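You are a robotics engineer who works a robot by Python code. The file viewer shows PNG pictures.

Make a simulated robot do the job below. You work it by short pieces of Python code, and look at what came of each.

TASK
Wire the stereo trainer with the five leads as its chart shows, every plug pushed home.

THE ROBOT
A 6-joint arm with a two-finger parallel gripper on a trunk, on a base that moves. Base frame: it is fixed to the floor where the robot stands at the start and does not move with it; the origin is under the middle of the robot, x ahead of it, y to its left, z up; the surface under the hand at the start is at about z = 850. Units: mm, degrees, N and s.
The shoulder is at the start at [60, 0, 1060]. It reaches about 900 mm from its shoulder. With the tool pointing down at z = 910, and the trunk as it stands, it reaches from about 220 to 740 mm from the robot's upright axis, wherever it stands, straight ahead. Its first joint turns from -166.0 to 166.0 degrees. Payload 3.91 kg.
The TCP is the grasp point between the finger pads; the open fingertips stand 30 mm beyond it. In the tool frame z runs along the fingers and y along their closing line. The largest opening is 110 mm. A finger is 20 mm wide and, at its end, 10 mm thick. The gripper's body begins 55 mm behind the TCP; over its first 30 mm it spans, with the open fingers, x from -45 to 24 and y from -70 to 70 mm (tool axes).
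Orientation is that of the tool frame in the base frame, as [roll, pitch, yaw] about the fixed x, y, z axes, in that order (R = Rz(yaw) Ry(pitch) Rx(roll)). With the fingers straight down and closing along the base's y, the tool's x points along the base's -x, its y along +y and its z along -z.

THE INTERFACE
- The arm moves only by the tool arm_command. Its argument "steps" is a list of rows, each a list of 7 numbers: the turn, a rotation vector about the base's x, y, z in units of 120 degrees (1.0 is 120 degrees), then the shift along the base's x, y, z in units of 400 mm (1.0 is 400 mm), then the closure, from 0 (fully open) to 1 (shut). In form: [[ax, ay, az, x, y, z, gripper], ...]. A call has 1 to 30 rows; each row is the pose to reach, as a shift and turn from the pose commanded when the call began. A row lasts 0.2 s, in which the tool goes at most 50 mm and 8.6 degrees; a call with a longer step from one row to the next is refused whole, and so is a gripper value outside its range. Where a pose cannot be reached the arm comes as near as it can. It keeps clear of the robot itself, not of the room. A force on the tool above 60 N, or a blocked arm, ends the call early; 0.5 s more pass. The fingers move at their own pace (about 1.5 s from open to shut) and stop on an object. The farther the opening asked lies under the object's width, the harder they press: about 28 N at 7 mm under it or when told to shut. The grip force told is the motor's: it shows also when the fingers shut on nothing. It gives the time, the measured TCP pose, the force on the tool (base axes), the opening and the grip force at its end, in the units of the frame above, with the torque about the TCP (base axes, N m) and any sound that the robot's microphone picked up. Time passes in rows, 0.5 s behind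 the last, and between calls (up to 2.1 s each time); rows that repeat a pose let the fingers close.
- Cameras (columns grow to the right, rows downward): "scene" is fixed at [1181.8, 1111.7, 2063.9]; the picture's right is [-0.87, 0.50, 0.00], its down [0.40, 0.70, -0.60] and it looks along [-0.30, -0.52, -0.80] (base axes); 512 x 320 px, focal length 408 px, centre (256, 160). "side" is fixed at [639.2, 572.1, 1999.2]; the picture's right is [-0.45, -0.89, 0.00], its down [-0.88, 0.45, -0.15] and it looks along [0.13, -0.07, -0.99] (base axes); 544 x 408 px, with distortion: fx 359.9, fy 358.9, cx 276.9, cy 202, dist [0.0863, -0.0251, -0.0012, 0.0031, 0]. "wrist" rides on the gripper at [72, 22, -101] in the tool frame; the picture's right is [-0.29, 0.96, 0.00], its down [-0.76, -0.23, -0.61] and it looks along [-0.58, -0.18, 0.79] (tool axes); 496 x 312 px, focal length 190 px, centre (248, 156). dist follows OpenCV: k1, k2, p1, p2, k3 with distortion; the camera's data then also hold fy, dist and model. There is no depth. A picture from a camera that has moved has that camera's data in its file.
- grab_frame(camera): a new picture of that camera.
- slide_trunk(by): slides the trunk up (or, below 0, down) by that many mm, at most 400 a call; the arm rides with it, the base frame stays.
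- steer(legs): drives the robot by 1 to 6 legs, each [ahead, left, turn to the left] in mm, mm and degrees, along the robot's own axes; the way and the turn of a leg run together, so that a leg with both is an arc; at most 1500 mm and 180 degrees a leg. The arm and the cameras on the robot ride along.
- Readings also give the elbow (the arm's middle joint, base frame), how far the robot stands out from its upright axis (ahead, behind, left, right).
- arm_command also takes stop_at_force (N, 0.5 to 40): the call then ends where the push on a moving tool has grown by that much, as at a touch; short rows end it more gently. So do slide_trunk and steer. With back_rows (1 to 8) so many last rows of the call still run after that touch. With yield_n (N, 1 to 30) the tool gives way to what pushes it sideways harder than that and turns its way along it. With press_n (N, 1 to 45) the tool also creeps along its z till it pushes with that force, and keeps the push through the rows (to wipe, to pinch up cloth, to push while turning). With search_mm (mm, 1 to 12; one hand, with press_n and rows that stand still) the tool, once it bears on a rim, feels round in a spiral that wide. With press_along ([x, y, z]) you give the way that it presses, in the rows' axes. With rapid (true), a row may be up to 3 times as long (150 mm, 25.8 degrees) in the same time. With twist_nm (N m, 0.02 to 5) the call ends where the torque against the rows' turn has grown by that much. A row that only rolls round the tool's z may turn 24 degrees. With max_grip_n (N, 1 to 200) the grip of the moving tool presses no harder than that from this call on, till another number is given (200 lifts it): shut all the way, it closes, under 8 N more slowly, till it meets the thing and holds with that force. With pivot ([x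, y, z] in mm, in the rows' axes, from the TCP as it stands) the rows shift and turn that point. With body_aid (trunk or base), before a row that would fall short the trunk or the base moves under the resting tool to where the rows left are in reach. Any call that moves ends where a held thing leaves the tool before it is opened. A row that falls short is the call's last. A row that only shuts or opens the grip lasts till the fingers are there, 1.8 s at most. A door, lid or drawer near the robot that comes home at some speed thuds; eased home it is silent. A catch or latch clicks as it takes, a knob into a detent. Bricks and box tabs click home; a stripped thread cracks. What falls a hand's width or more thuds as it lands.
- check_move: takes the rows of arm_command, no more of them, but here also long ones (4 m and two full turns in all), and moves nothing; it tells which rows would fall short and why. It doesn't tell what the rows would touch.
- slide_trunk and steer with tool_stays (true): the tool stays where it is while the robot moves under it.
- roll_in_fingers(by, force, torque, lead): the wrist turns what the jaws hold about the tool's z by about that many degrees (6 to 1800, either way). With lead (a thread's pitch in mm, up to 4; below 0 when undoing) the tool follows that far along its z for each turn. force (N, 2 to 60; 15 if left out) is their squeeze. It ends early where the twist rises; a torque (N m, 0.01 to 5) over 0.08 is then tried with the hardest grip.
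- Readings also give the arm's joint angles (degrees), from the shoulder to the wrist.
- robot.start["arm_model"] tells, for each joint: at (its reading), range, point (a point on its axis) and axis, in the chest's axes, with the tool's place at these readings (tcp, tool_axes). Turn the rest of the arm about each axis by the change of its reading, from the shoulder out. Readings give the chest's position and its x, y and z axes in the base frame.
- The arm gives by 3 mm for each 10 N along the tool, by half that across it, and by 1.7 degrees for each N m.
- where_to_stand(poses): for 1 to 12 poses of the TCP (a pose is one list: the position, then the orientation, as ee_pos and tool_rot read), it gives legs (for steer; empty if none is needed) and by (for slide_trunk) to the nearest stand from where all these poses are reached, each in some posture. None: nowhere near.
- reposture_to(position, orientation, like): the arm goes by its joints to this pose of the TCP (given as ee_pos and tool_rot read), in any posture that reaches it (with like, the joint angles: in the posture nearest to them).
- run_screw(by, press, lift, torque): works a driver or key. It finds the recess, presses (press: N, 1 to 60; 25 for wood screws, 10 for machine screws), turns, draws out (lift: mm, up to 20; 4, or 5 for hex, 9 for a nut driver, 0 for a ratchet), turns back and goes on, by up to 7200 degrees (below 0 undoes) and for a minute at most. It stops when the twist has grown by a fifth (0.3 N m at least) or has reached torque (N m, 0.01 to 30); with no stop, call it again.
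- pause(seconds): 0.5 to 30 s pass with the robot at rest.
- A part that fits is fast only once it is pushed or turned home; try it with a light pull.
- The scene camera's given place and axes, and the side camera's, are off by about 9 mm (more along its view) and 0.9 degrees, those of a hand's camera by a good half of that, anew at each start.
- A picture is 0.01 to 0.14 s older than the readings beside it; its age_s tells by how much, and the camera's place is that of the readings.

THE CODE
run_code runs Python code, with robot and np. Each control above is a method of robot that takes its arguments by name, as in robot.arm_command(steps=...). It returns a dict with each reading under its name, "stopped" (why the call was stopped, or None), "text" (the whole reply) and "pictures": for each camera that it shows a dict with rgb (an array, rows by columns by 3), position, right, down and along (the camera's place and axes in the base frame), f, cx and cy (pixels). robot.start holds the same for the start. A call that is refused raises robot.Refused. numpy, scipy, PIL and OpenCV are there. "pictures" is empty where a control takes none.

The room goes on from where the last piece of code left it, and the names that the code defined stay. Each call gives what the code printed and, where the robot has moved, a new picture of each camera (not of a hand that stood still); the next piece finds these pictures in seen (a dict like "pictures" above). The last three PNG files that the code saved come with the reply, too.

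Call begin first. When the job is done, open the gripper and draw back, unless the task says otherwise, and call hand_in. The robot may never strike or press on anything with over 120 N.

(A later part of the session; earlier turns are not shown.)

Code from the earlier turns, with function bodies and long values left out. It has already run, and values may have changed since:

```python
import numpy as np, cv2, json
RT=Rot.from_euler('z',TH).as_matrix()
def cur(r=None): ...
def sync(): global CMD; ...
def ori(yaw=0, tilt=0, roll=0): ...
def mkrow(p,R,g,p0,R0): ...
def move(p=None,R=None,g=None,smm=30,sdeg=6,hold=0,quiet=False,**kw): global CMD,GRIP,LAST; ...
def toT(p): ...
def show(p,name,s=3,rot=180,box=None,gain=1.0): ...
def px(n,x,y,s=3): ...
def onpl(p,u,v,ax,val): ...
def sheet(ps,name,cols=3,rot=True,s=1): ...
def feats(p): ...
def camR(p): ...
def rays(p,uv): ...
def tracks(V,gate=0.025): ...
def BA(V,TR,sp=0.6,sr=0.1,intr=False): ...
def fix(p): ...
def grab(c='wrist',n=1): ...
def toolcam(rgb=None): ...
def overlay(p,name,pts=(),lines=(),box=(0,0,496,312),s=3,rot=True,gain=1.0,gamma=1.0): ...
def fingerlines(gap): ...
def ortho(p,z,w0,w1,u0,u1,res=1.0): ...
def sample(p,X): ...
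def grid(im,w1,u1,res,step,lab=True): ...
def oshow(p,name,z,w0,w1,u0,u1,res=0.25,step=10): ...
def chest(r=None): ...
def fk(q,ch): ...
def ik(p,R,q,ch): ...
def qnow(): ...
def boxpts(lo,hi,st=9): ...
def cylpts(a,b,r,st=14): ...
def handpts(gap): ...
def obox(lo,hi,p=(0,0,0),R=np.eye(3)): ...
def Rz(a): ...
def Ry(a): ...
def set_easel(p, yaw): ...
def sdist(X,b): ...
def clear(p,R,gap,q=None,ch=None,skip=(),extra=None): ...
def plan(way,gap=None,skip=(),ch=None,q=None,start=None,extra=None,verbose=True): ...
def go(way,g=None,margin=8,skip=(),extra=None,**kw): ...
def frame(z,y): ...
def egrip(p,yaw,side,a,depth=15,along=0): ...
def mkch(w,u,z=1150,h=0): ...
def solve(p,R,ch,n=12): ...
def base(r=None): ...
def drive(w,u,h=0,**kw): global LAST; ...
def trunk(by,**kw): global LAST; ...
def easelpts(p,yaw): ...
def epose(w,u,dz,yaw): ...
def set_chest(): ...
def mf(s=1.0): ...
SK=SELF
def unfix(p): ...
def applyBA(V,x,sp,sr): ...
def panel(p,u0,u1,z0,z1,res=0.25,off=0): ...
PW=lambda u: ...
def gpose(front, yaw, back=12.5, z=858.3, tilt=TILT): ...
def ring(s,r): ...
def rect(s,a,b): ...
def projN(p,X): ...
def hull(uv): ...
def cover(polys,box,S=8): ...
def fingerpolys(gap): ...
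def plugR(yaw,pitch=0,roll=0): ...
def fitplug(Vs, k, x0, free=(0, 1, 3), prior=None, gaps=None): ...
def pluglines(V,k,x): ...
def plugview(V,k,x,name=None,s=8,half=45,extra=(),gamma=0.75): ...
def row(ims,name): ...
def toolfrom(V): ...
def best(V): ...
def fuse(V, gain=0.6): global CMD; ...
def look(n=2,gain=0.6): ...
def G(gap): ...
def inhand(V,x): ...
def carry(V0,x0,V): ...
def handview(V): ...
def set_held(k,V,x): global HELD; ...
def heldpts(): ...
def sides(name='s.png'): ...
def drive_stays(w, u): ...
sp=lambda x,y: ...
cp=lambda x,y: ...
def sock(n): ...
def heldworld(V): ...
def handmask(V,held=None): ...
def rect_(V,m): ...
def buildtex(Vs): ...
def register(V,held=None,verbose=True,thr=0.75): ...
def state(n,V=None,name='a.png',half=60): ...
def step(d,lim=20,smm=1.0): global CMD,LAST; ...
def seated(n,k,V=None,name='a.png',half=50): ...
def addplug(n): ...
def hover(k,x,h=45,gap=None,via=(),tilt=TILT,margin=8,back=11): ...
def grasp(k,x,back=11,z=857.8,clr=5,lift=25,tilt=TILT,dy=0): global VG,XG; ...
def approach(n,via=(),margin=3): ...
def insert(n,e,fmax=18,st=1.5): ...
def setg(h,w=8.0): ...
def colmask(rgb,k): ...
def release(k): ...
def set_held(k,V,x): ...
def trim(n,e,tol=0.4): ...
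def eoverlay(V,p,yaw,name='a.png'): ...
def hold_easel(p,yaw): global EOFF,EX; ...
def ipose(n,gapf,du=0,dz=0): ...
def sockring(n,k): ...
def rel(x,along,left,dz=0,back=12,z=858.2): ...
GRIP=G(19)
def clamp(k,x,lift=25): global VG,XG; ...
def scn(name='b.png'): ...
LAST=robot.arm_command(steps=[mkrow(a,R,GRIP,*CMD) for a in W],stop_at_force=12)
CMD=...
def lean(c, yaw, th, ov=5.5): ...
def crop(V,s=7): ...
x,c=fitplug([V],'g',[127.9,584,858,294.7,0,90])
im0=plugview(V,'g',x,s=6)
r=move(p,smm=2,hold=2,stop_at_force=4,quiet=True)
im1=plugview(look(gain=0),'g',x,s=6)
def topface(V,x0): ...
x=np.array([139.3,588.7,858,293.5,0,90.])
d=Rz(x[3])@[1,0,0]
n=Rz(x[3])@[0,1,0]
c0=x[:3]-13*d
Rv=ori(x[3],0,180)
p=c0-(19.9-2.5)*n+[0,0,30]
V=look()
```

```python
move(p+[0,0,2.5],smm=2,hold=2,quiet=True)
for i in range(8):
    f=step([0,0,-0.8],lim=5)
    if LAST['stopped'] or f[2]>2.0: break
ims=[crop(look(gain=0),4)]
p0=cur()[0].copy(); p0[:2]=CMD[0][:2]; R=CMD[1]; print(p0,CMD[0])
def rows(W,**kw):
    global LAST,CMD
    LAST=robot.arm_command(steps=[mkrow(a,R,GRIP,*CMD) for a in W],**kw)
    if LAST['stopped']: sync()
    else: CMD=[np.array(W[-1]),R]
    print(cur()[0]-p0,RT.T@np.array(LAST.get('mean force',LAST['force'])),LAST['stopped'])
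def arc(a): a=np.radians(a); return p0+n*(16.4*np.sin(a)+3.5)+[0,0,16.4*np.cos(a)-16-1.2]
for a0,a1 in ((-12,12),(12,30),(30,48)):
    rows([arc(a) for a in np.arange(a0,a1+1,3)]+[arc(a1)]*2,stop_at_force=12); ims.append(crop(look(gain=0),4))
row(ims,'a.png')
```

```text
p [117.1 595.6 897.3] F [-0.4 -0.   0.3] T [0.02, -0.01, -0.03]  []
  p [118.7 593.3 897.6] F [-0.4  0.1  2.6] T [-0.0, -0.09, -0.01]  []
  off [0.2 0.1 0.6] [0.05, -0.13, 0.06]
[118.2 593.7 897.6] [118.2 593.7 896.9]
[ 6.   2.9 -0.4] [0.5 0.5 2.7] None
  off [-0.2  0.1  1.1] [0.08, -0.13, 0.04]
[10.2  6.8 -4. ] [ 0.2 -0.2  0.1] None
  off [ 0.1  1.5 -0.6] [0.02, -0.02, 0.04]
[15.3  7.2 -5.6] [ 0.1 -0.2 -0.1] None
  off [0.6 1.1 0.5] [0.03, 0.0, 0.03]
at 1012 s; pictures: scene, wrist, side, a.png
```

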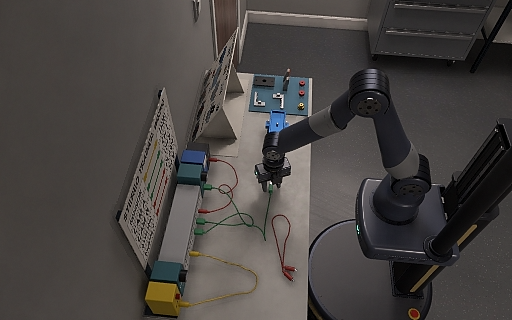

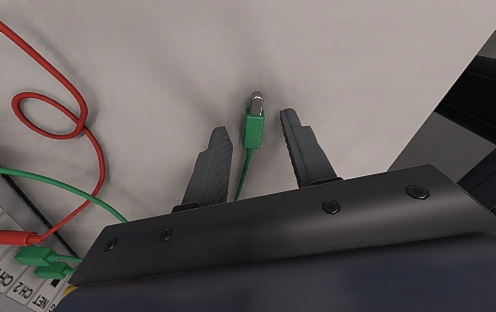

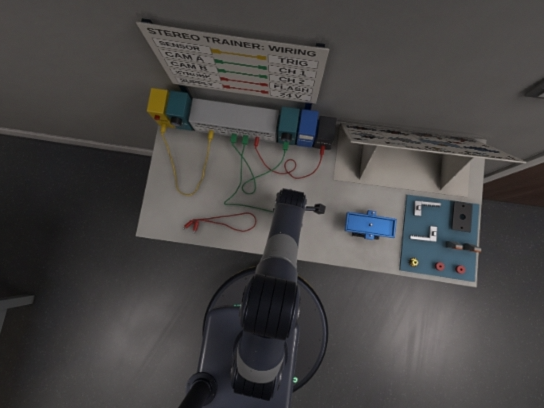

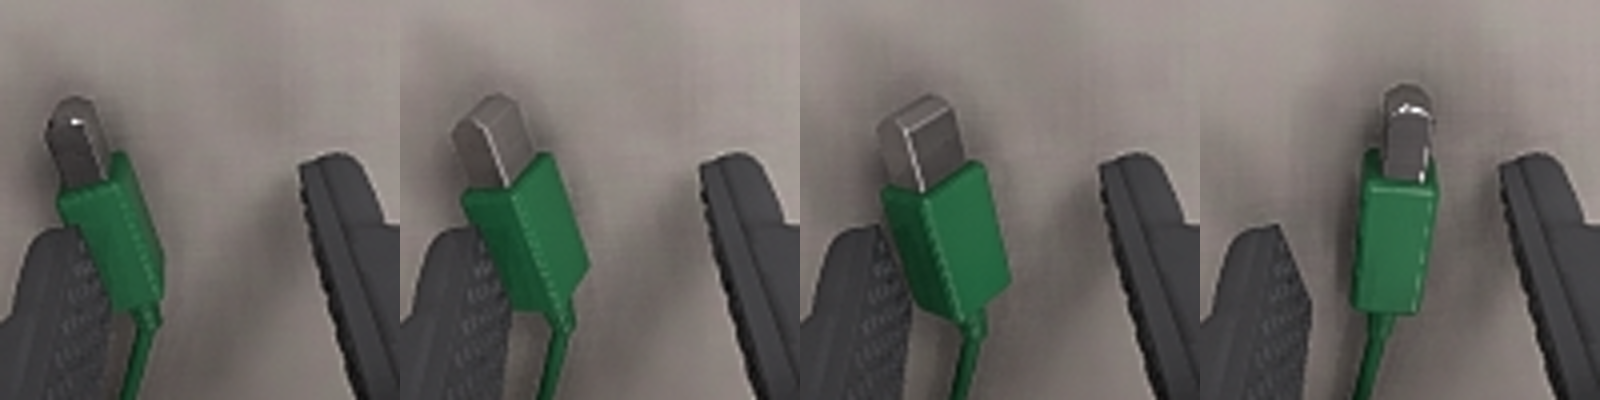

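```python
move(CMD[0]+[0,0,15]-8*n,smm=4,hold=2,quiet=True)
V=look(); topface(V,[139,590])
```

```text
off [ 1.   0.9 -0.9] [0.03, 0.0, 0.05]
at 1014 s; pictures: scene, wrist, side, b.png
```

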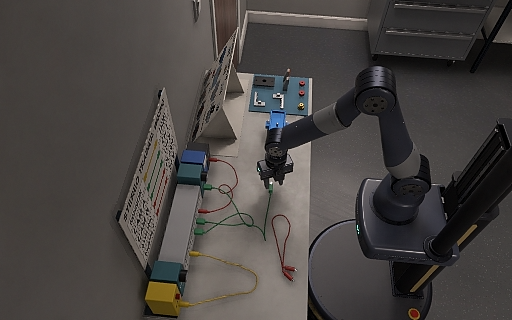

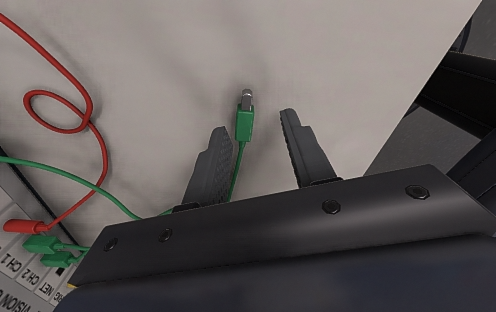

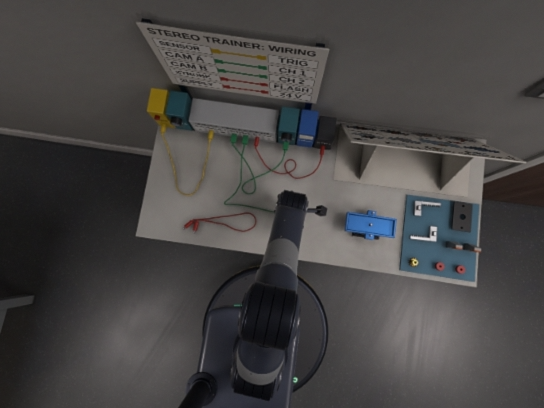

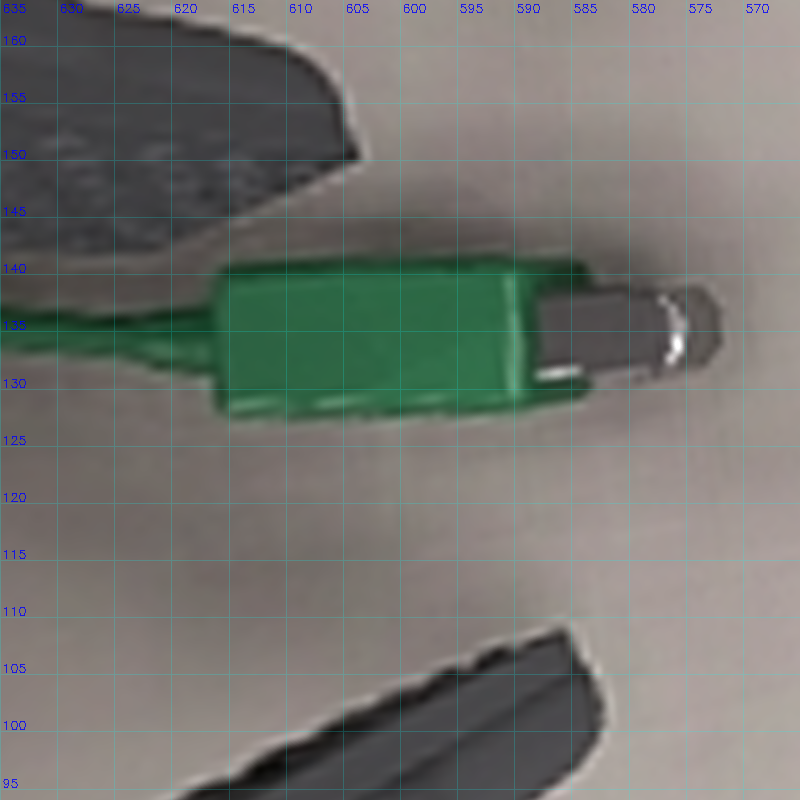

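```python
c0=np.array([134.6,601.5,858.7]); yaw=271.5; OV=3.5
p,R=lean(c0,yaw,0,OV)
go([(p+[0,0,18],R)],g=G(22),skip=SK,smm=5,sdeg=3,hold=2)
V=look(); move(p,R,smm=2,hold=3,quiet=True)
V=look(gain=0); print(V['pose'][0]-p)
if abs(V['pose'][0][2]-p[2])>0.7: move(CMD[0]+[0,0,p[2]-V['pose'][0][2]],hold=3,quiet=True); V=look(gain=0); print(V['pose'][0]-p)
move(g=1.0,hold=8,max_grip_n=14)
a=look(gain=0)
go([lean(c0+[0,0,14],yaw,0,OV),lean([120,603,873],308,0,OV),lean([120,603,867],308,-53,OV)],skip=SK,smm=5,sdeg=3,hold=2,margin=3)
b=look()
step([0,0,-2.5],lim=4,smm=2)
for i in range(8):
    f=step([0,0,-0.8],lim=4)
    if LAST['stopped'] or f[2]>1.2: break
c_=look(gain=0); print(c_['pose'][0],CMD[0])
row([crop(a,5),crop(b,5),crop(c_,5)],'a.png')
```

```text
plan: clear [('fingers', 'table', 27), ('cam', 'housing', 92), ('body', 'table', 112)] limit 55 err 0.0 q [  3.4  35.   95.6  -0.   49.4 -95.4]
t 1016.0 p [135. 603. 911.] z [-0.002, -0.002, -1.0] y [-1.0, -0.03, 0.002] F [ 1.  -0.2  0.3] gap 21.8 0.0 q [3.3, 34.9, 0.0, 95.5, -0.1, 49.6, -95.3] stop None {'mean force': [-0.27, -0.02, 0.49]}
  off [0.2 0.8 0.4] [-0.14, 0.07, 0.18]
  off [-0.3  0.   0.1] [-0.17, 0.12, -0.2]
[-0.3  0.   0.1]
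t 1021.1 p [134.5 602.2 891.8] z [0.002, -0.003, -1.0] y [-1.0, -0.021, -0.002] F [0.1 0.4 0.2] gap 13.3 13.5 q [3.4, 37.2, 0.0, 96.2, -0.2, 46.5, -94.9] stop None {'mean force': [-0.02, 0.08, 0.29]}
  off [ 0.1 -0.4  0.1] [-0.19, -0.12, -0.24]
plan: clear [('fingers', 'table', 6), ('body', 'table', 15), ('wj', 'lensB', 39)] limit 13 err 0.3 q [  -9.7   62.8   63.6  -23.1  101.9 -113.2]
t 1030.0 p [141.1 618.3 886. ] z [-0.627, -0.494, -0.602] y [-0.477, -0.367, 0.799] F [-0.1 -0.3 -0.4] gap 13.3 13.7 q [-9.7, 62.6, 0.0, 64.0, -23.1, 101.5, -113.0] stop None {'mean force': [0.13, 0.13, -0.4]}
  off [ 0.1 -1.1 -0.3] [-0.16, -0.23, -0.02]
  p [141.6 618.8 884.7] F [-0.2  0.4 -0.2] T [0.02, -0.02, -0.01]  []
  p [141.5 618.8 884.8] F [-0.  -0.4  0. ] T [0.02, -0.01, -0.02]  []
  p [140.5 618.9 883.9] F [-0.1 -0.4 -0.4] T [0.01, -0.02, -0.05]  []
  p [140.5 619.  883.5] F [ 0.1  0.  -0.1] T [0.04, -0.01, 0.02]  []
  p [141.4 620.6 882.4] F [ 0.  -0.5 -0.4] T [0.0, 0.0, -0.01]  []
  p [141.5 620.2 881.9] F [-0.2  0.1  0.3] T [0.0, 0.01, -0.01]  []
  p [141.1 618.5 882.6] F [-0.   0.9  0.2] T [0.02, 0.01, 0.01] STOP []
  off [ 0.8 -0.2 -0.1] [0.09, -0.06, -0.03]
[141.8 618.3 882.5] [141.1 618.5 882.6]
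at 1037 s; pictures: scene, wrist, side, a.png
```

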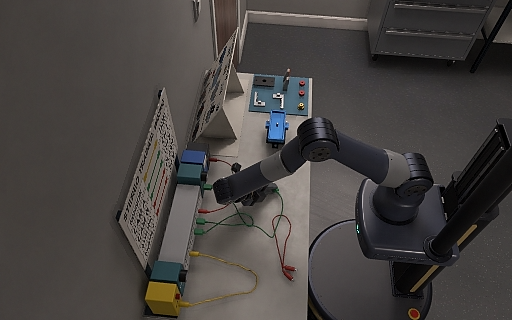

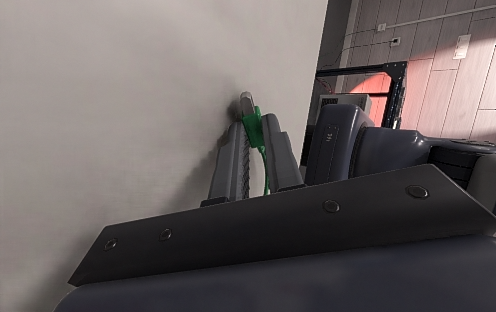

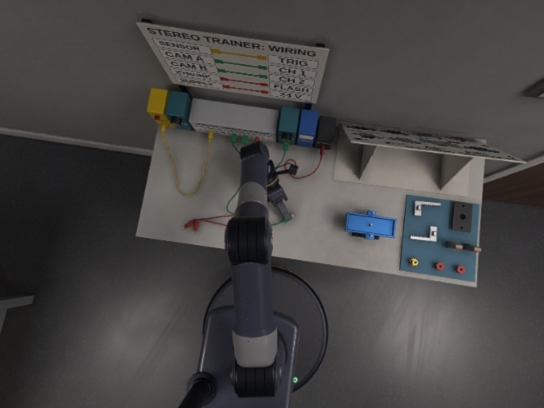

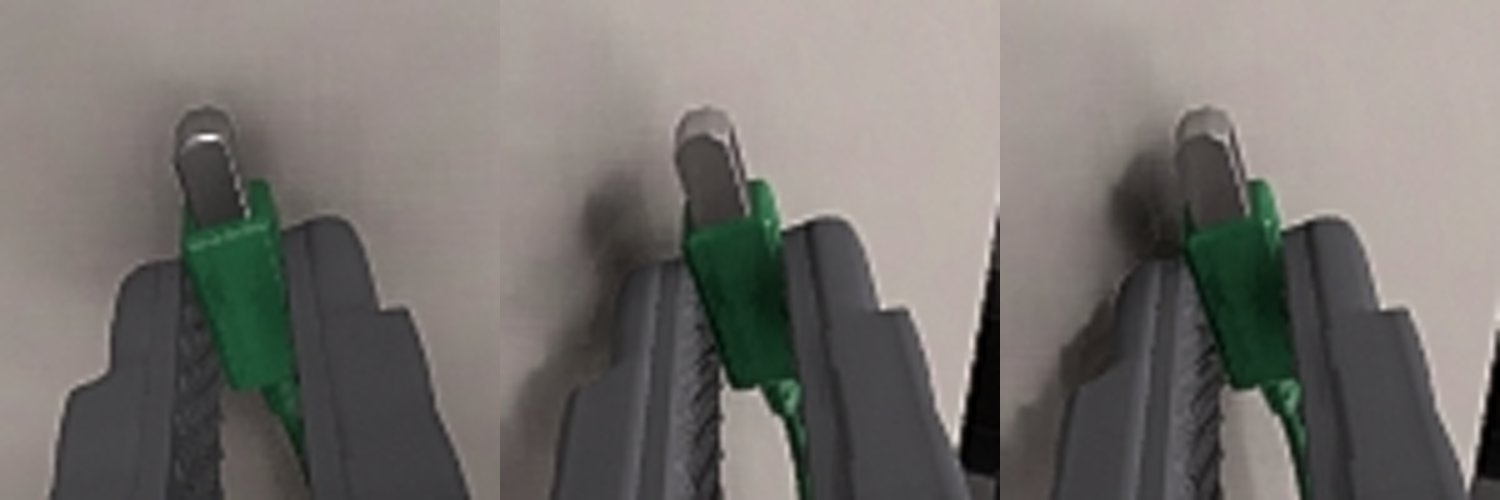

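```python
for i in range(3):
    move(CMD[0]+[0,0,-0.6],hold=3,quiet=True); f=RT.T@np.array(LAST.get('mean force',LAST['force'])); print(cur()[0],f)
    if f[2]>1.0: break
a=look(gain=0)
move(g=G(16.5),hold=4)
b=look(gain=0)
row([crop(a,7),crop(b,7)],'a.png')
```

```text
[141.1 618.6 882.4] [-0.3 -1.1  2. ]
  off [ 0.8 -0.   0.4] [0.09, 0.0, -0.01]
t 1039.2 p [140.5 619.  882.9] z [-0.632, -0.497, -0.595] y [-0.47, -0.364, 0.804] F [-1.9 -3.3  5.6] gap 16.1 0.0 q [-9.7, 63.4, 0.0, 63.7, -23.4, 101.6, -112.9] stop None {'mean force': [-2.27, -1.38, 5.47]}
  off [-0.7 -0.2  0.6] [-0.19, 0.39, 0.05]
at 1039 s; pictures: scene, wrist, side, a.png
```

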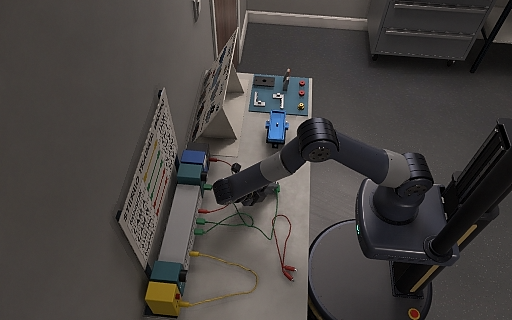

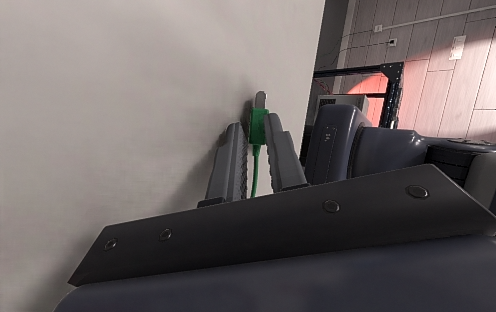

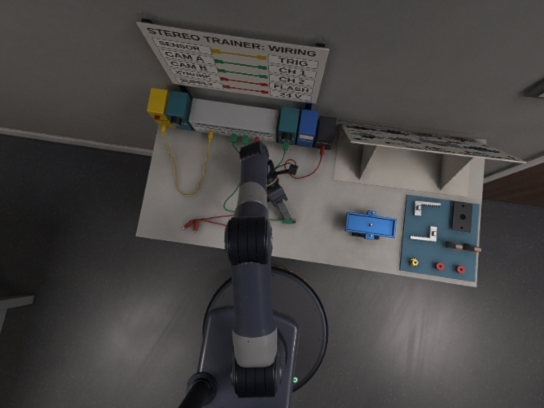

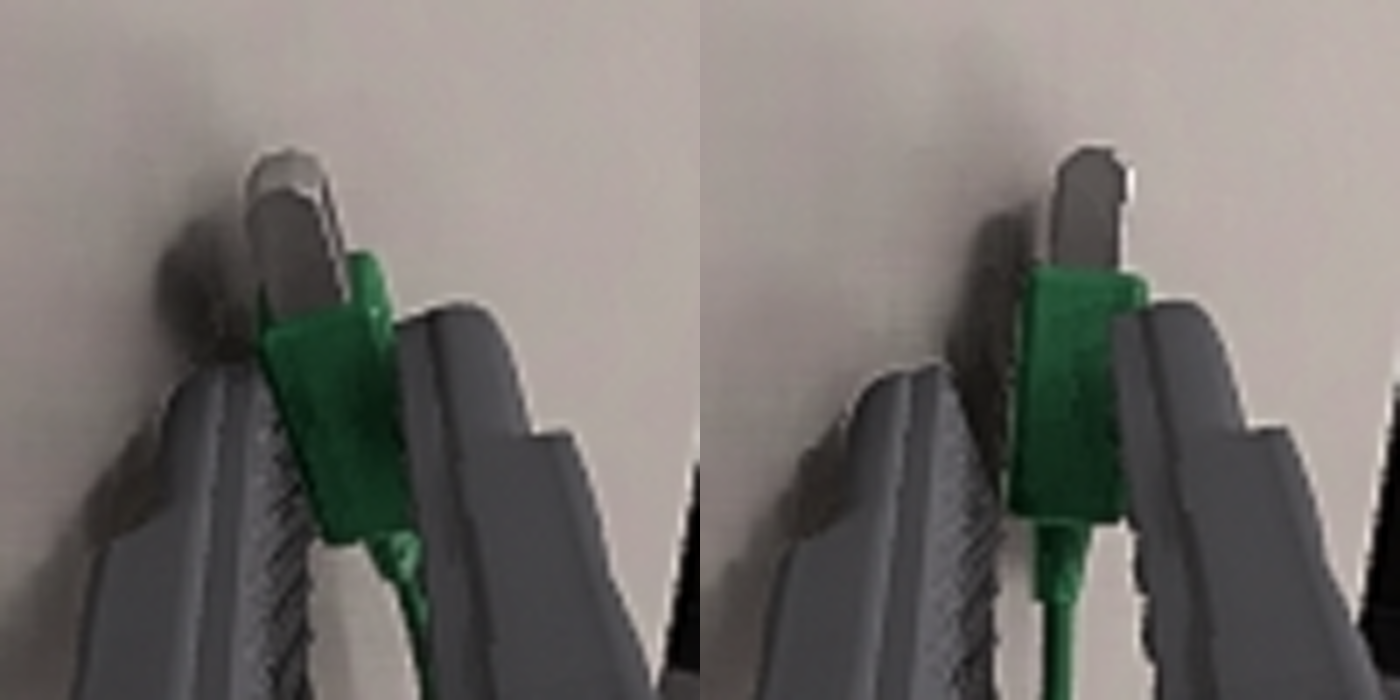

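```python
n=Rz(308)@[0,1,0]
move(CMD[0]+[0,0,2]+n*3,smm=1.5,quiet=True); move(CMD[0]+[0,0,40]+n*10,smm=6,quiet=True,max_grip_n=200)
x=hover('g',[120,585,856,285],via=[([120,610,960],ori(300,10,180))])
```

```text
plan: clear [('fingers', 'table', 37), ('body', 'table', 61), ('wj', 'lensB', 78)] limit 13 err 0.0 q [-17.5  34.8 104.6 -51.2  55.5 -52. ]
t 1046.2 p [112.9 615.  925. ] z [0.167, -0.621, -0.766] y [-0.965, -0.261, 0.001] F [ 0.4 -0.2  0.6] gap 34.2 0.0 q [-17.7, 34.9, 0.0, 104.4, -51.1, 55.5, -52.2] stop None {'mean force': [-0.23, 0.29, 0.15]}
  off [ 0.9  0.3 -0.2] [-0.0, 0.04, 0.17]
  plug [115.  585.6 856.  270.4   0.    0. ] 31.8
at 1046 s; pictures: scene, wrist, side, a.png
```

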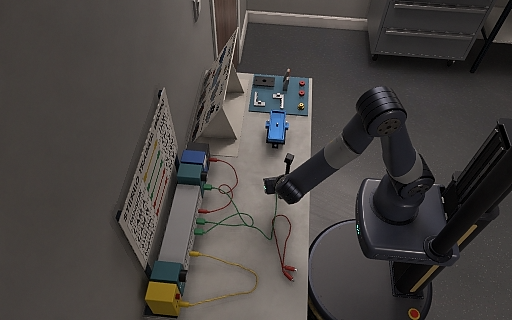

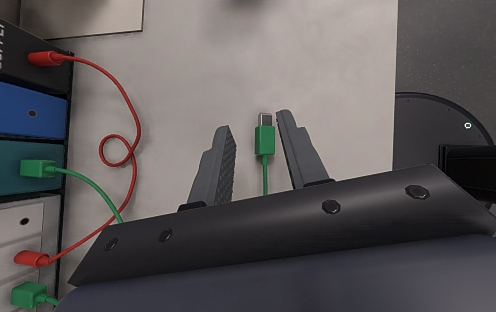

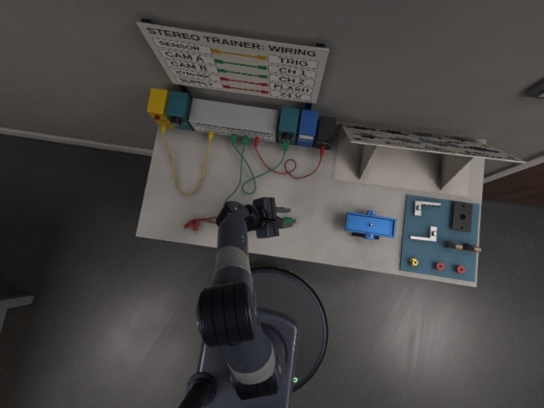

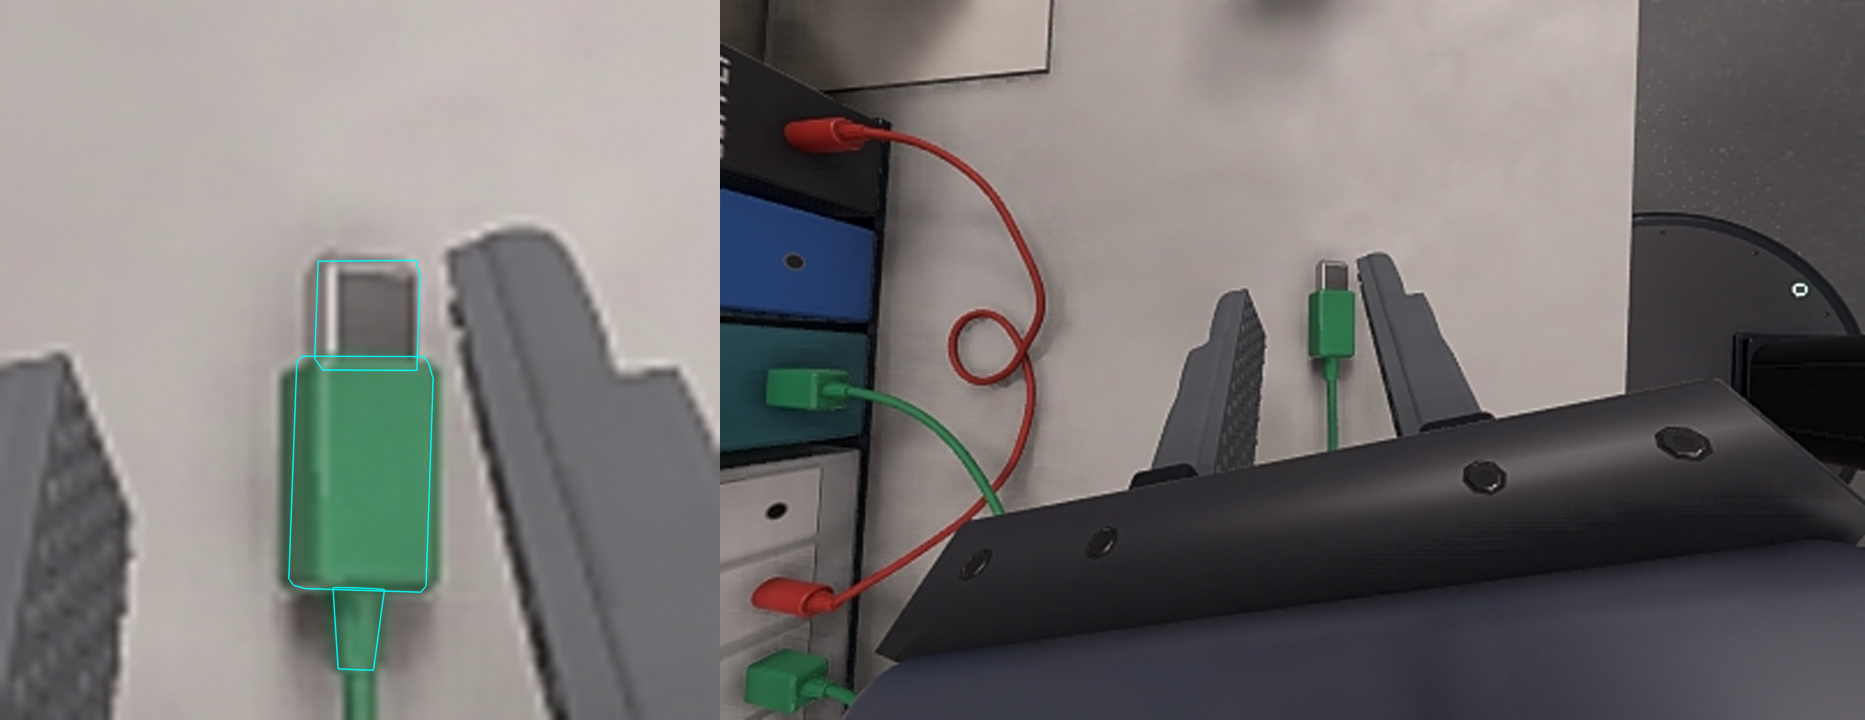

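```python
V=look(); x,c=fitplug([V],'g',[115,585.6,858.6,270.4,0,23]); print(x,c)
p,R=gpose(x[:2],x[3],back=10.5,z=858.0)
go([(p+[0,0,22],R)],g=G(29),skip=SK,hold=2,smm=10,margin=4)
V=look(); x,c=fitplug([V],'g',x); print(x,c); im0=plugview(V,'g',x,s=6)
p,R=gpose(x[:2],x[3],back=10.5,z=858.0); p=p+R[:,1]*0.5
move(p+[0,0,14],R,g=G(25),smm=6,hold=2,quiet=True)
r=move(p+[0,0,3],R,smm=2,hold=2,stop_at_force=5); assert not r['stopped']
V=look(gain=0); im1=plugview(V,'g',x,s=6)
move(g=1.0,hold=10,max_grip_n=5)
V=look(gain=0); row([im0,im1,plugview(V,'g',x,s=6)],'a.png')
```

```text
  off [ 0.4  0.1 -0.1] [-0.0, 0.02, 0.07]
[115.5 586.  858.6 272.    0.   23. ] 6.712695121765137
plan: clear [('fingers', 'table', 24), ('body', 'table', 66), ('wrist', 'table', 102)] limit 49 err 0.0 q [-17.   41.2  98.5 -45.2  61.3 -45.4]
t 1047.6 p [113.6 616.8 903.3] z [0.024, -0.64, -0.768] y [-0.999, -0.036, -0.001] F [0.  0.3 0.3] gap 29.1 0.1 q [-17.1, 40.8, 0.0, 98.9, -45.0, 60.9, -45.4] stop None {'mean force': [-0.14, 0.03, -0.15]}
  off [-0.8  1.2  0.2] [0.25, -0.14, 0.15]
[115.5 587.2 858.6 271.9   0.   23. ] 10.339655876159668
t 1050.5 p [113.9 616.5 882.8] z [0.025, -0.648, -0.762] y [-0.999, -0.038, -0.001] F [ 0.5  0.3 -0.7] gap 25.0 0.1 q [-17.2, 43.8, 0.0, 98.9, -46.6, 59.4, -42.7] stop None {'mean force': [-0.31, 0.14, -0.04]}
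  off [-0.1 -0.9 -0.1] [-0.29, -0.15, 0.27]
t 1053.3 p [114.2 616.6 883.3] z [0.022, -0.64, -0.768] y [-0.999, -0.036, 0.001] F [ 0.3 -0.4  1. ] gap 21.1 7.3 q [-17.1, 43.7, 0.0, 98.8, -46.2, 59.3, -43.2] stop None {'mean force': [-0.29, 0.32, 1.05]}
  off [ 0.1 -1.1  0.6] [0.12, -0.01, 0.17]
at 1053 s; pictures: scene, wrist, side, a.png
```

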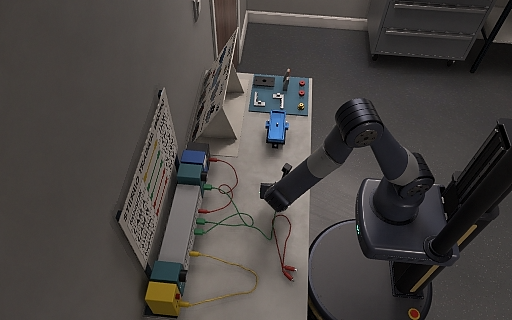

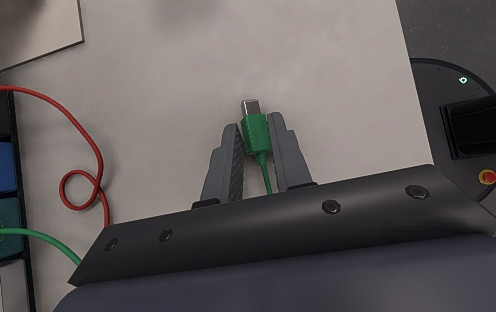

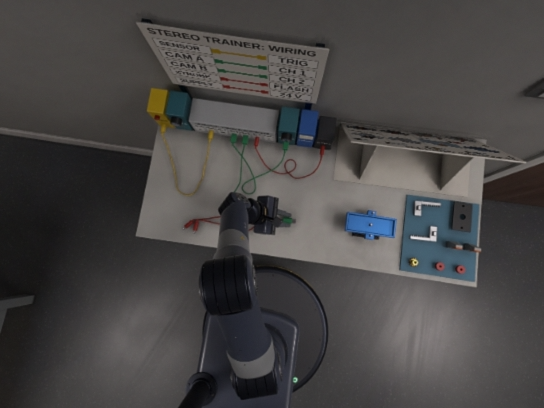

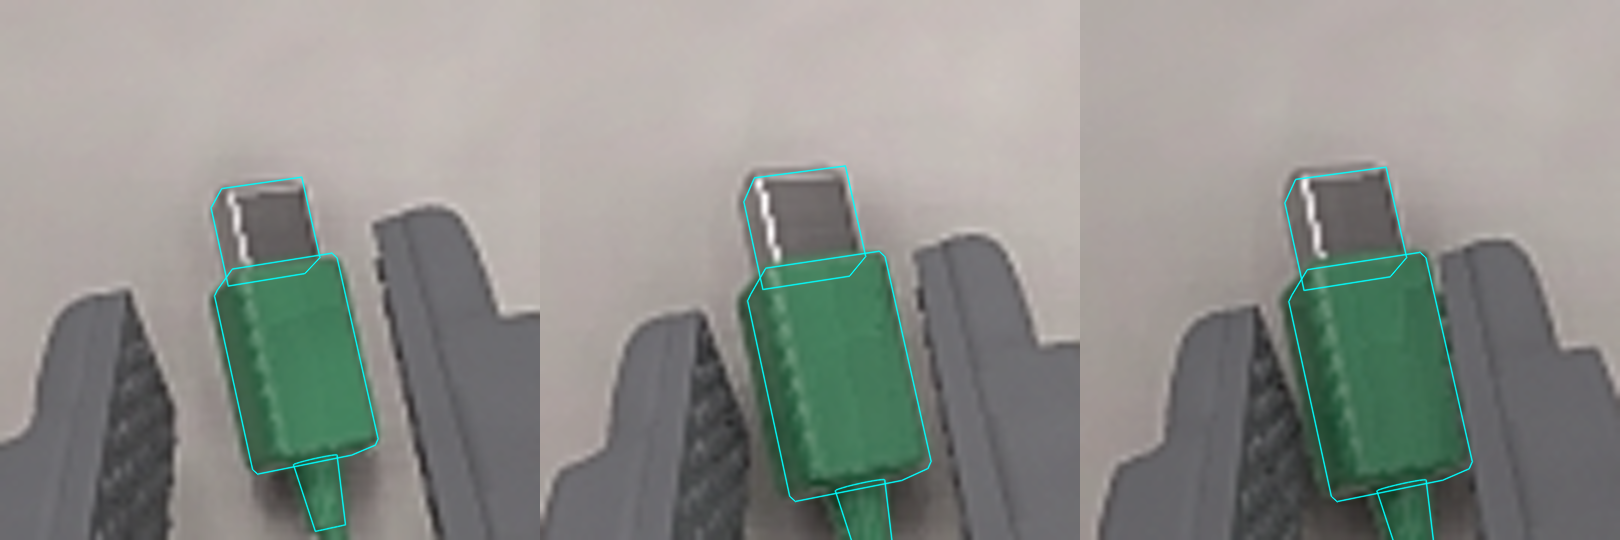

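```python
for i in range(4):
    f=step([0,0,-1.0],lim=14); print(LAST['finger_gap'],LAST['grip_force'] if 'grip_force' in LAST else '')
    if LAST['stopped'] or LAST['finger_gap']<17.8: break
V=look(gain=0); print(V['pose'][0],p); plugview(V,'g',x,'a.png',s=8)
```

```text
p [114.1 616.9 883. ] F [ 0.6 -1.   3.8] T [-0.07, 0.03, 0.0]  []
21.1 
  p [114. 617. 883.] F [ 0.8 -1.   3.8] T [-0.06, -0.0, 0.04]  []
21.1 
  p [114.6 616.4 880.9] F [-0.1 -0.   0.5] T [0.01, -0.04, 0.02]  []
20.3 
  p [114.4 616.3 880.7] F [0.5 0.3 1.2] T [0.01, -0.02, -0.03]  []
20.4 
  off [0.5 0.  0.8] [0.16, -0.02, 0.23]
[114.5 617.  880.8] [114. 617. 881.]
at 1058 s; pictures: scene, wrist, side, a.png
```

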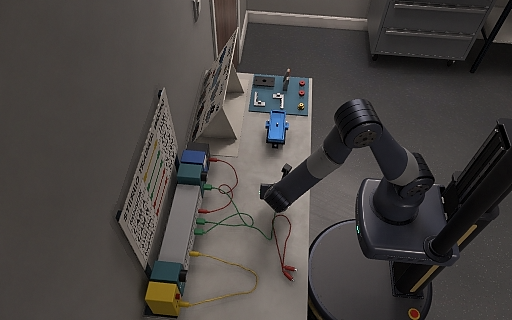

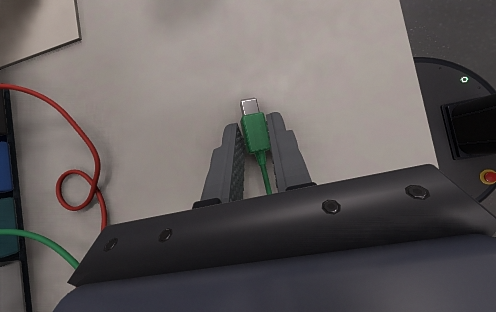

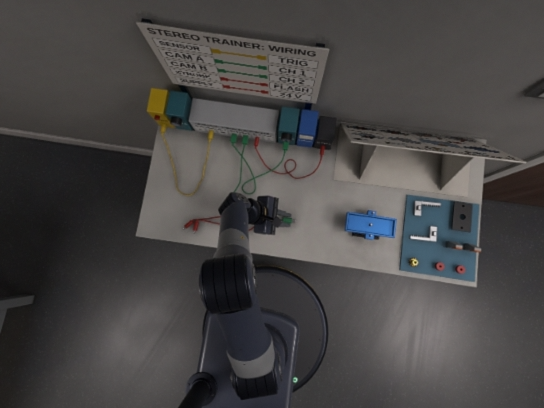

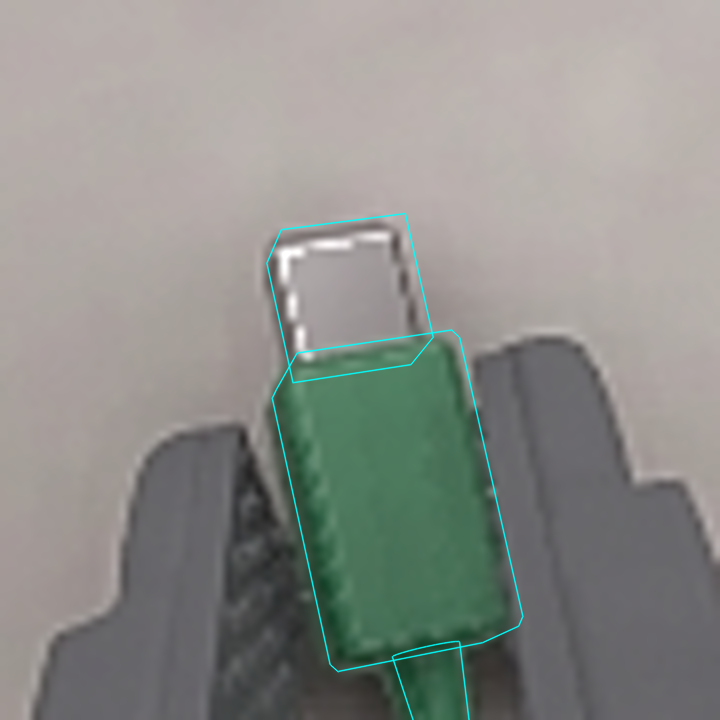

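```python
move(g=1.0,hold=10,max_grip_n=200)
V=look(gain=0); print(V['pose'][0],p); x0=x.copy(); x0[2]=856; x0[5]=0; plugview(V,'g',x0,'a.png',s=8)
```

```text
t 1059.9 p [113.3 616.  879.5] z [0.023, -0.64, -0.768] y [-0.999, -0.037, 0.001] F [-0.3  0.3  1.6] gap 19.2 26.7 q [-17.1, 44.1, 0.0, 98.8, -46.4, 59.0, -42.9] stop None {'mean force': [0.6, 0.18, 1.72]}
  off [-0.2 -0.3  0.2] [0.18, 0.08, 0.22]
[113.7 616.7 880.2] [114. 617. 881.]
at 1060 s; pictures: scene, wrist, side, a.png
```

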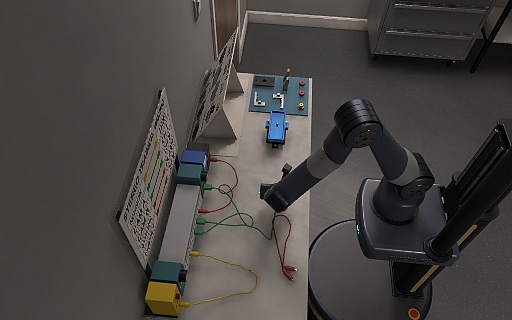

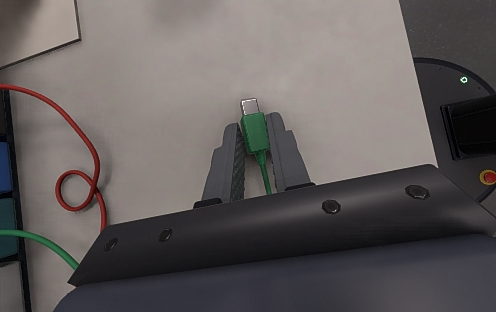

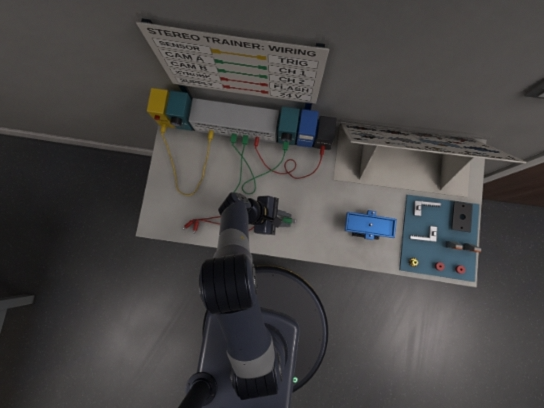

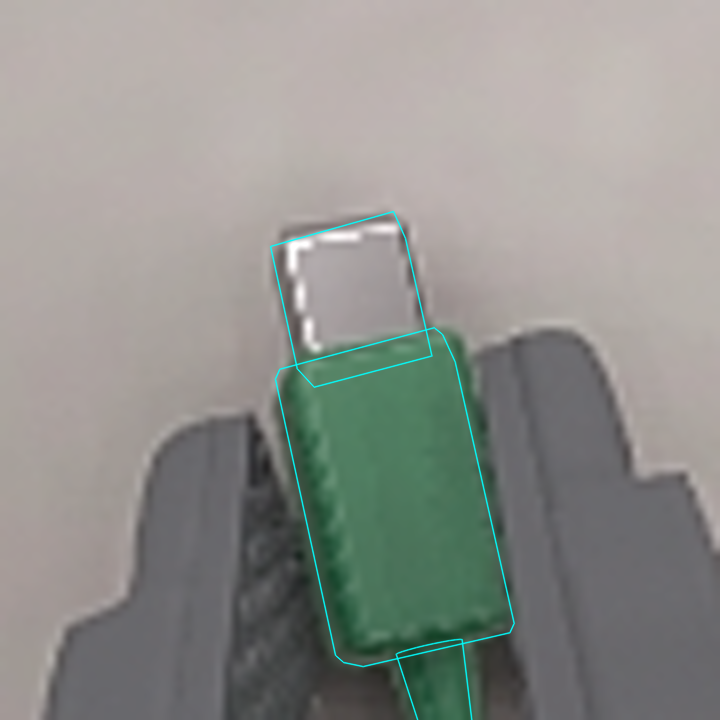

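```python
move(CMD[0]+[0,0,1],g=G(27),hold=3,quiet=True); move(CMD[0]+[0,0,14],smm=4,hold=2,quiet=True)
V=look(3)
def zc(th): th=np.radians(th); return 850+8*np.sin(th)+6*np.cos(th)
def edges(xx):
    R=plugR(*xx[3:]); return [xx[:3]+np.array([[0,8,6],[-28,8,6],[-28,-8,6],[0,-8,6]])@R.T]
ims=[]
for th in (15,25,35):
    xx,c=fitplug([V],'g',[115.5,587,zc(th),272,0,th]); print(xx,c); ims.append(plugview(V,'g',xx,s=8,half=36,extra=edges(xx)))
row(ims,'a.png')
```

```text
off [-0.9 -0.7 -0.3] [0.16, 0.05, 0.31]
[117.7 587.8 857.9 272.    0.   15. ] 5.386037349700928
[117.6 587.9 858.8 271.9   0.   25. ] 16.255067825317383
[117.4 588.  859.5 272.1   0.   35. ] 32.26097106933594
at 1062 s; pictures: scene, wrist, side, a.png
```

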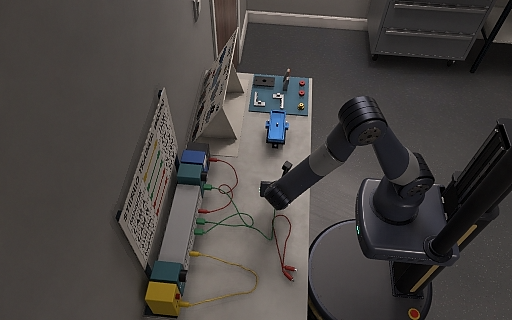

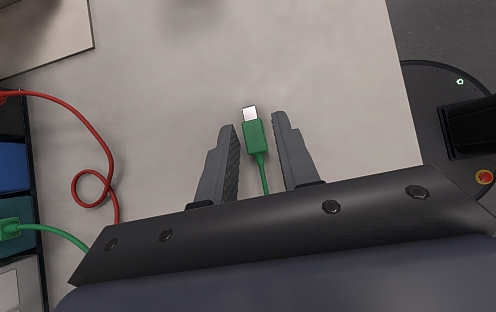

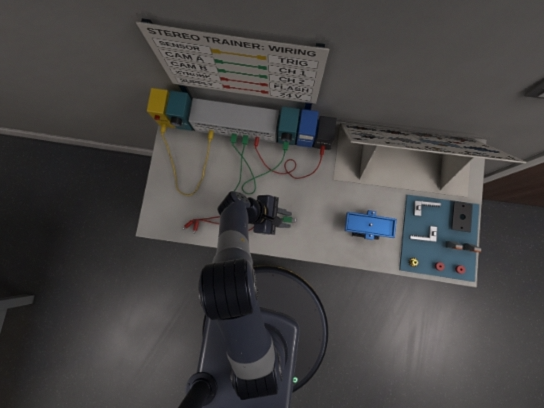

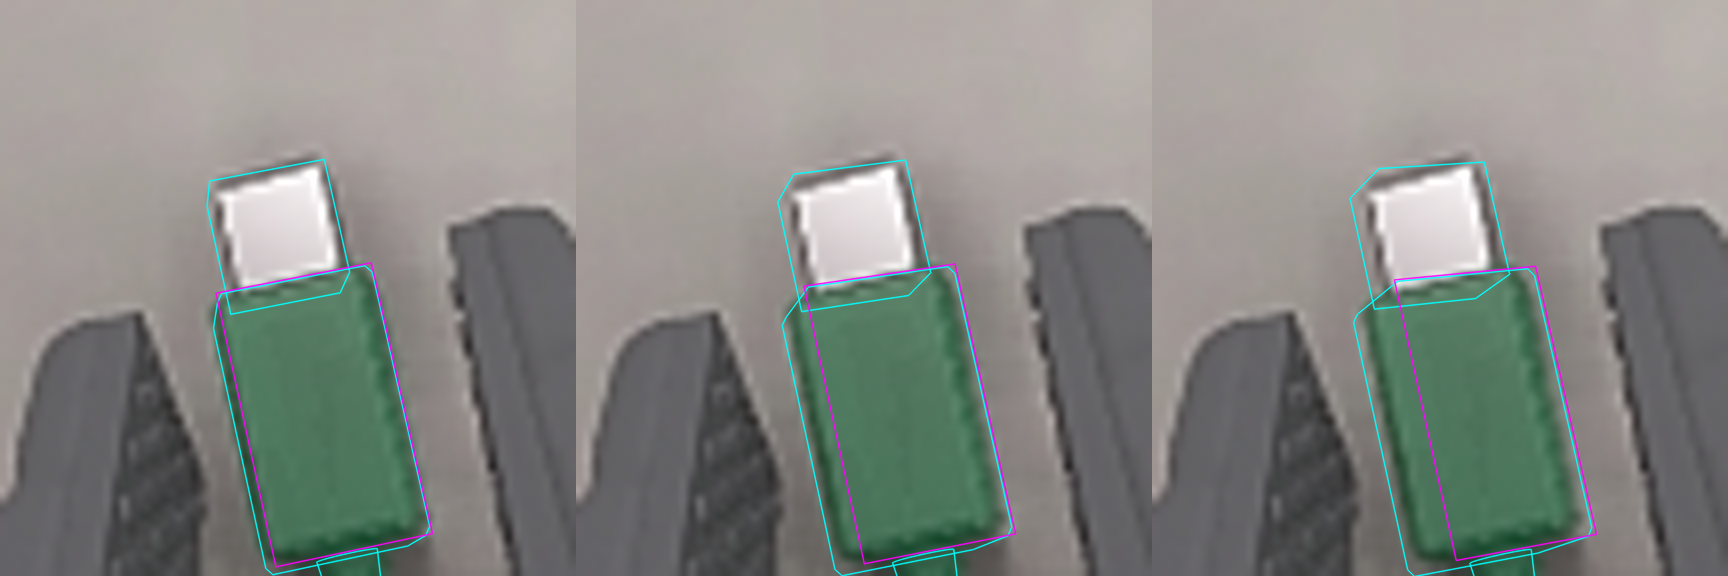

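```python
for th in (0,5,10):
    xx,c=fitplug([V],'g',[117.5,587.5,zc(th),272,0,th]); print(xx,c)
x,c=fitplug([V],'g',[117.5,587.5,856,272,0,0])
grasp('g',x,back=10.5,z=858.0); print(HELD,LAST['finger_gap'])
```

```text
[117.3 587.4 856.  271.    0.    0. ] 5.39272403717041
[117.4 587.6 856.7 271.6   0.    5. ] 11.766762733459473
[117.9 587.7 857.3 272.3   0.   10. ] 11.424574851989746
plan: clear [('fingers', 'table', 21), ('body', 'table', 63), ('wrist', 'table', 99)] limit 53 err 0.1 q [-17.   42.   97.6 -44.6  61.8 -45. ]
t 1062.8 p [116.2 616.5 899.2] z [0.008, -0.641, -0.767] y [-1.0, -0.015, 0.001] F [ 0.7 -0.3  0.9] gap 24.8 0.1 q [-17.0, 42.0, 0.0, 97.5, -44.3, 62.1, -45.2] stop None {'mean force': [0.07, 0.39, -0.02]}
  off [-0.7 -0.7 -0.1] [0.03, 0.12, -0.18]
  plug [117.1 586.5 856.  271.2   0.    0. ] 5.5
t 1065.5 p [116.8 616.9 880.3] z [0.004, -0.644, -0.765] y [-1.0, -0.013, 0.005] F [-0.1  0.4 -0.3] gap 20.8 0.2 q [-17.0, 44.7, 0.0, 97.4, -45.4, 60.3, -43.1] stop None {'mean force': [-0.31, -0.31, -0.21]}
  off [ 1.2 -0.1  0.5] [-0.09, 0.26, -0.41]
t 1067.3 p [116.8 617.  880.2] z [0.012, -0.644, -0.765] y [-1.0, -0.019, -0.0] F [-0.1 -0.1  0.8] gap 15.8 28.3 q [-17.0, 44.6, 0.0, 97.7, -45.7, 60.0, -42.8] stop None {'mean force': [-0.03, 0.05, 0.12]}
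  off [ 1.1  0.4 -0.1] [-0.11, -0.05, -0.09]
  z [881.5 880.9 881. ]
held [ 30.2   0.6 -25.2   0.    0.    0. ] 4.4
t 1068.8 p [115.4 617.1 905.7] z [0.012, -0.644, -0.765] y [-1.0, -0.019, -0.0] F [-0.5 -0.2  0.6] gap 15.8 28.0 q [-17.0, 41.1, 0.0, 97.8, -44.4, 62.3, -45.6] stop None {}
  off [0.  0.4 0.2] [-0.08, -0.06, -0.09]
{'k': 'g', 'x': array([ 30.2,   0.9, -25.2,   0. ,   0. ,   0. ])} 15.8
at 1069 s; pictures: scene, wrist, side, a.png
```

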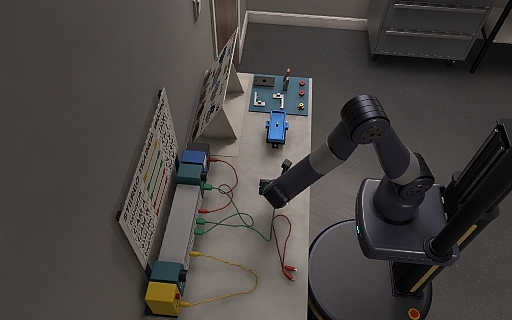

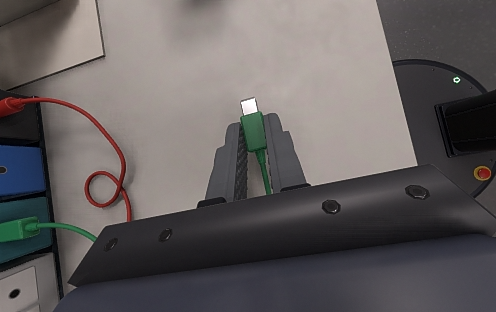

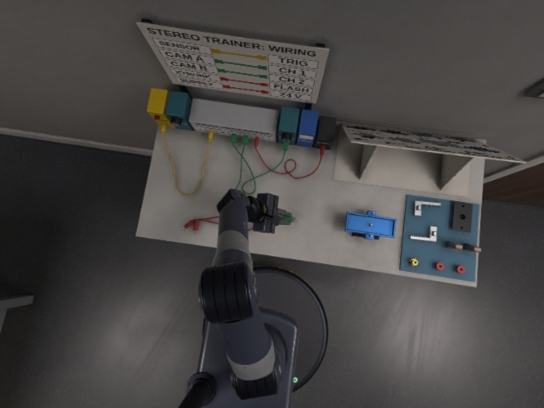

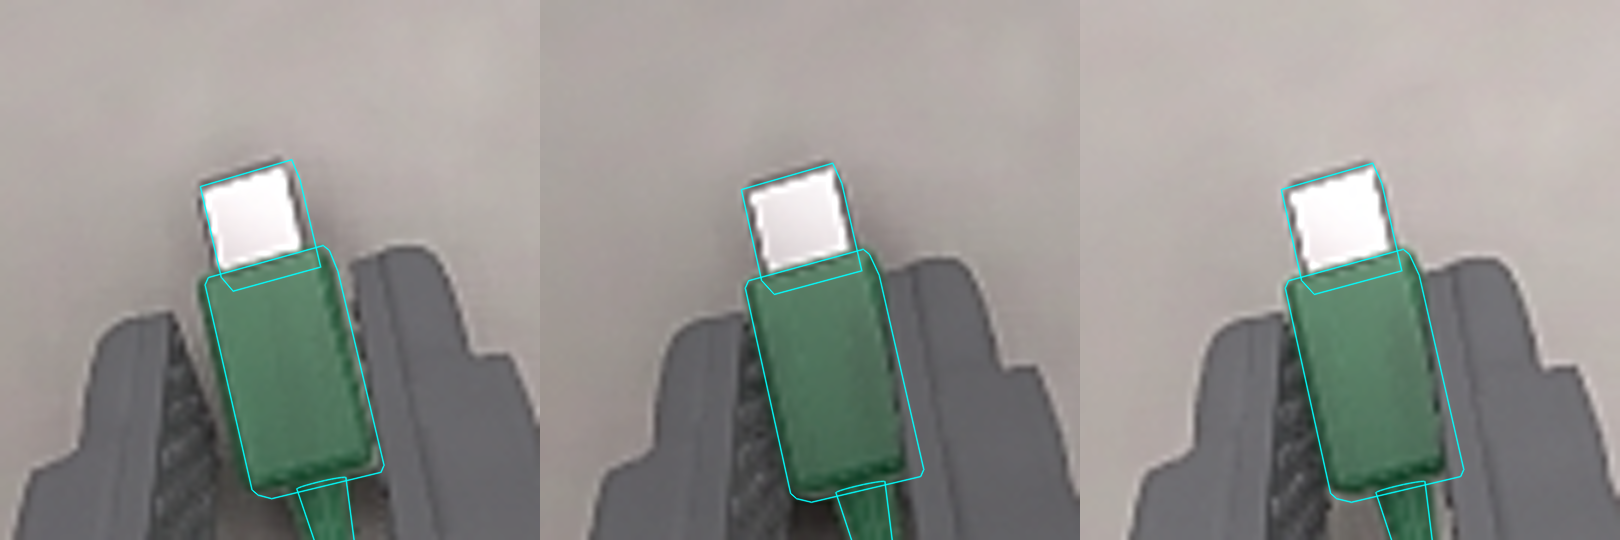

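```python
go([([130,640,990],ori(280,40,180)),([190,740,1010],ori(330,40,180))],skip=SK,extra=heldpts(),smm=9,sdeg=3,hold=2)
sides('a.png'); scn()
```

```text
plan: clear [('held', 'table', 39), ('fingers', 'table', 41), ('body', 'table', 83)] limit 46 err 0.3 q [-26.4  27.1  96.9 -50.9  43.4 -89.6]
t 1075.2 p [ 191.2  740.2 1008.2] z [0.561, -0.325, -0.762] y [-0.499, -0.867, 0.003] F [ 0.1 -0.2 -0.2] gap 15.8 28.3 q [-26.5, 27.4, 0.0, 96.7, -51.3, 43.4, -89.3] stop None {'mean force': [0.14, 0.1, 0.04]}
at 1075 s; pictures: scene, wrist, side, a.png, b.png
```

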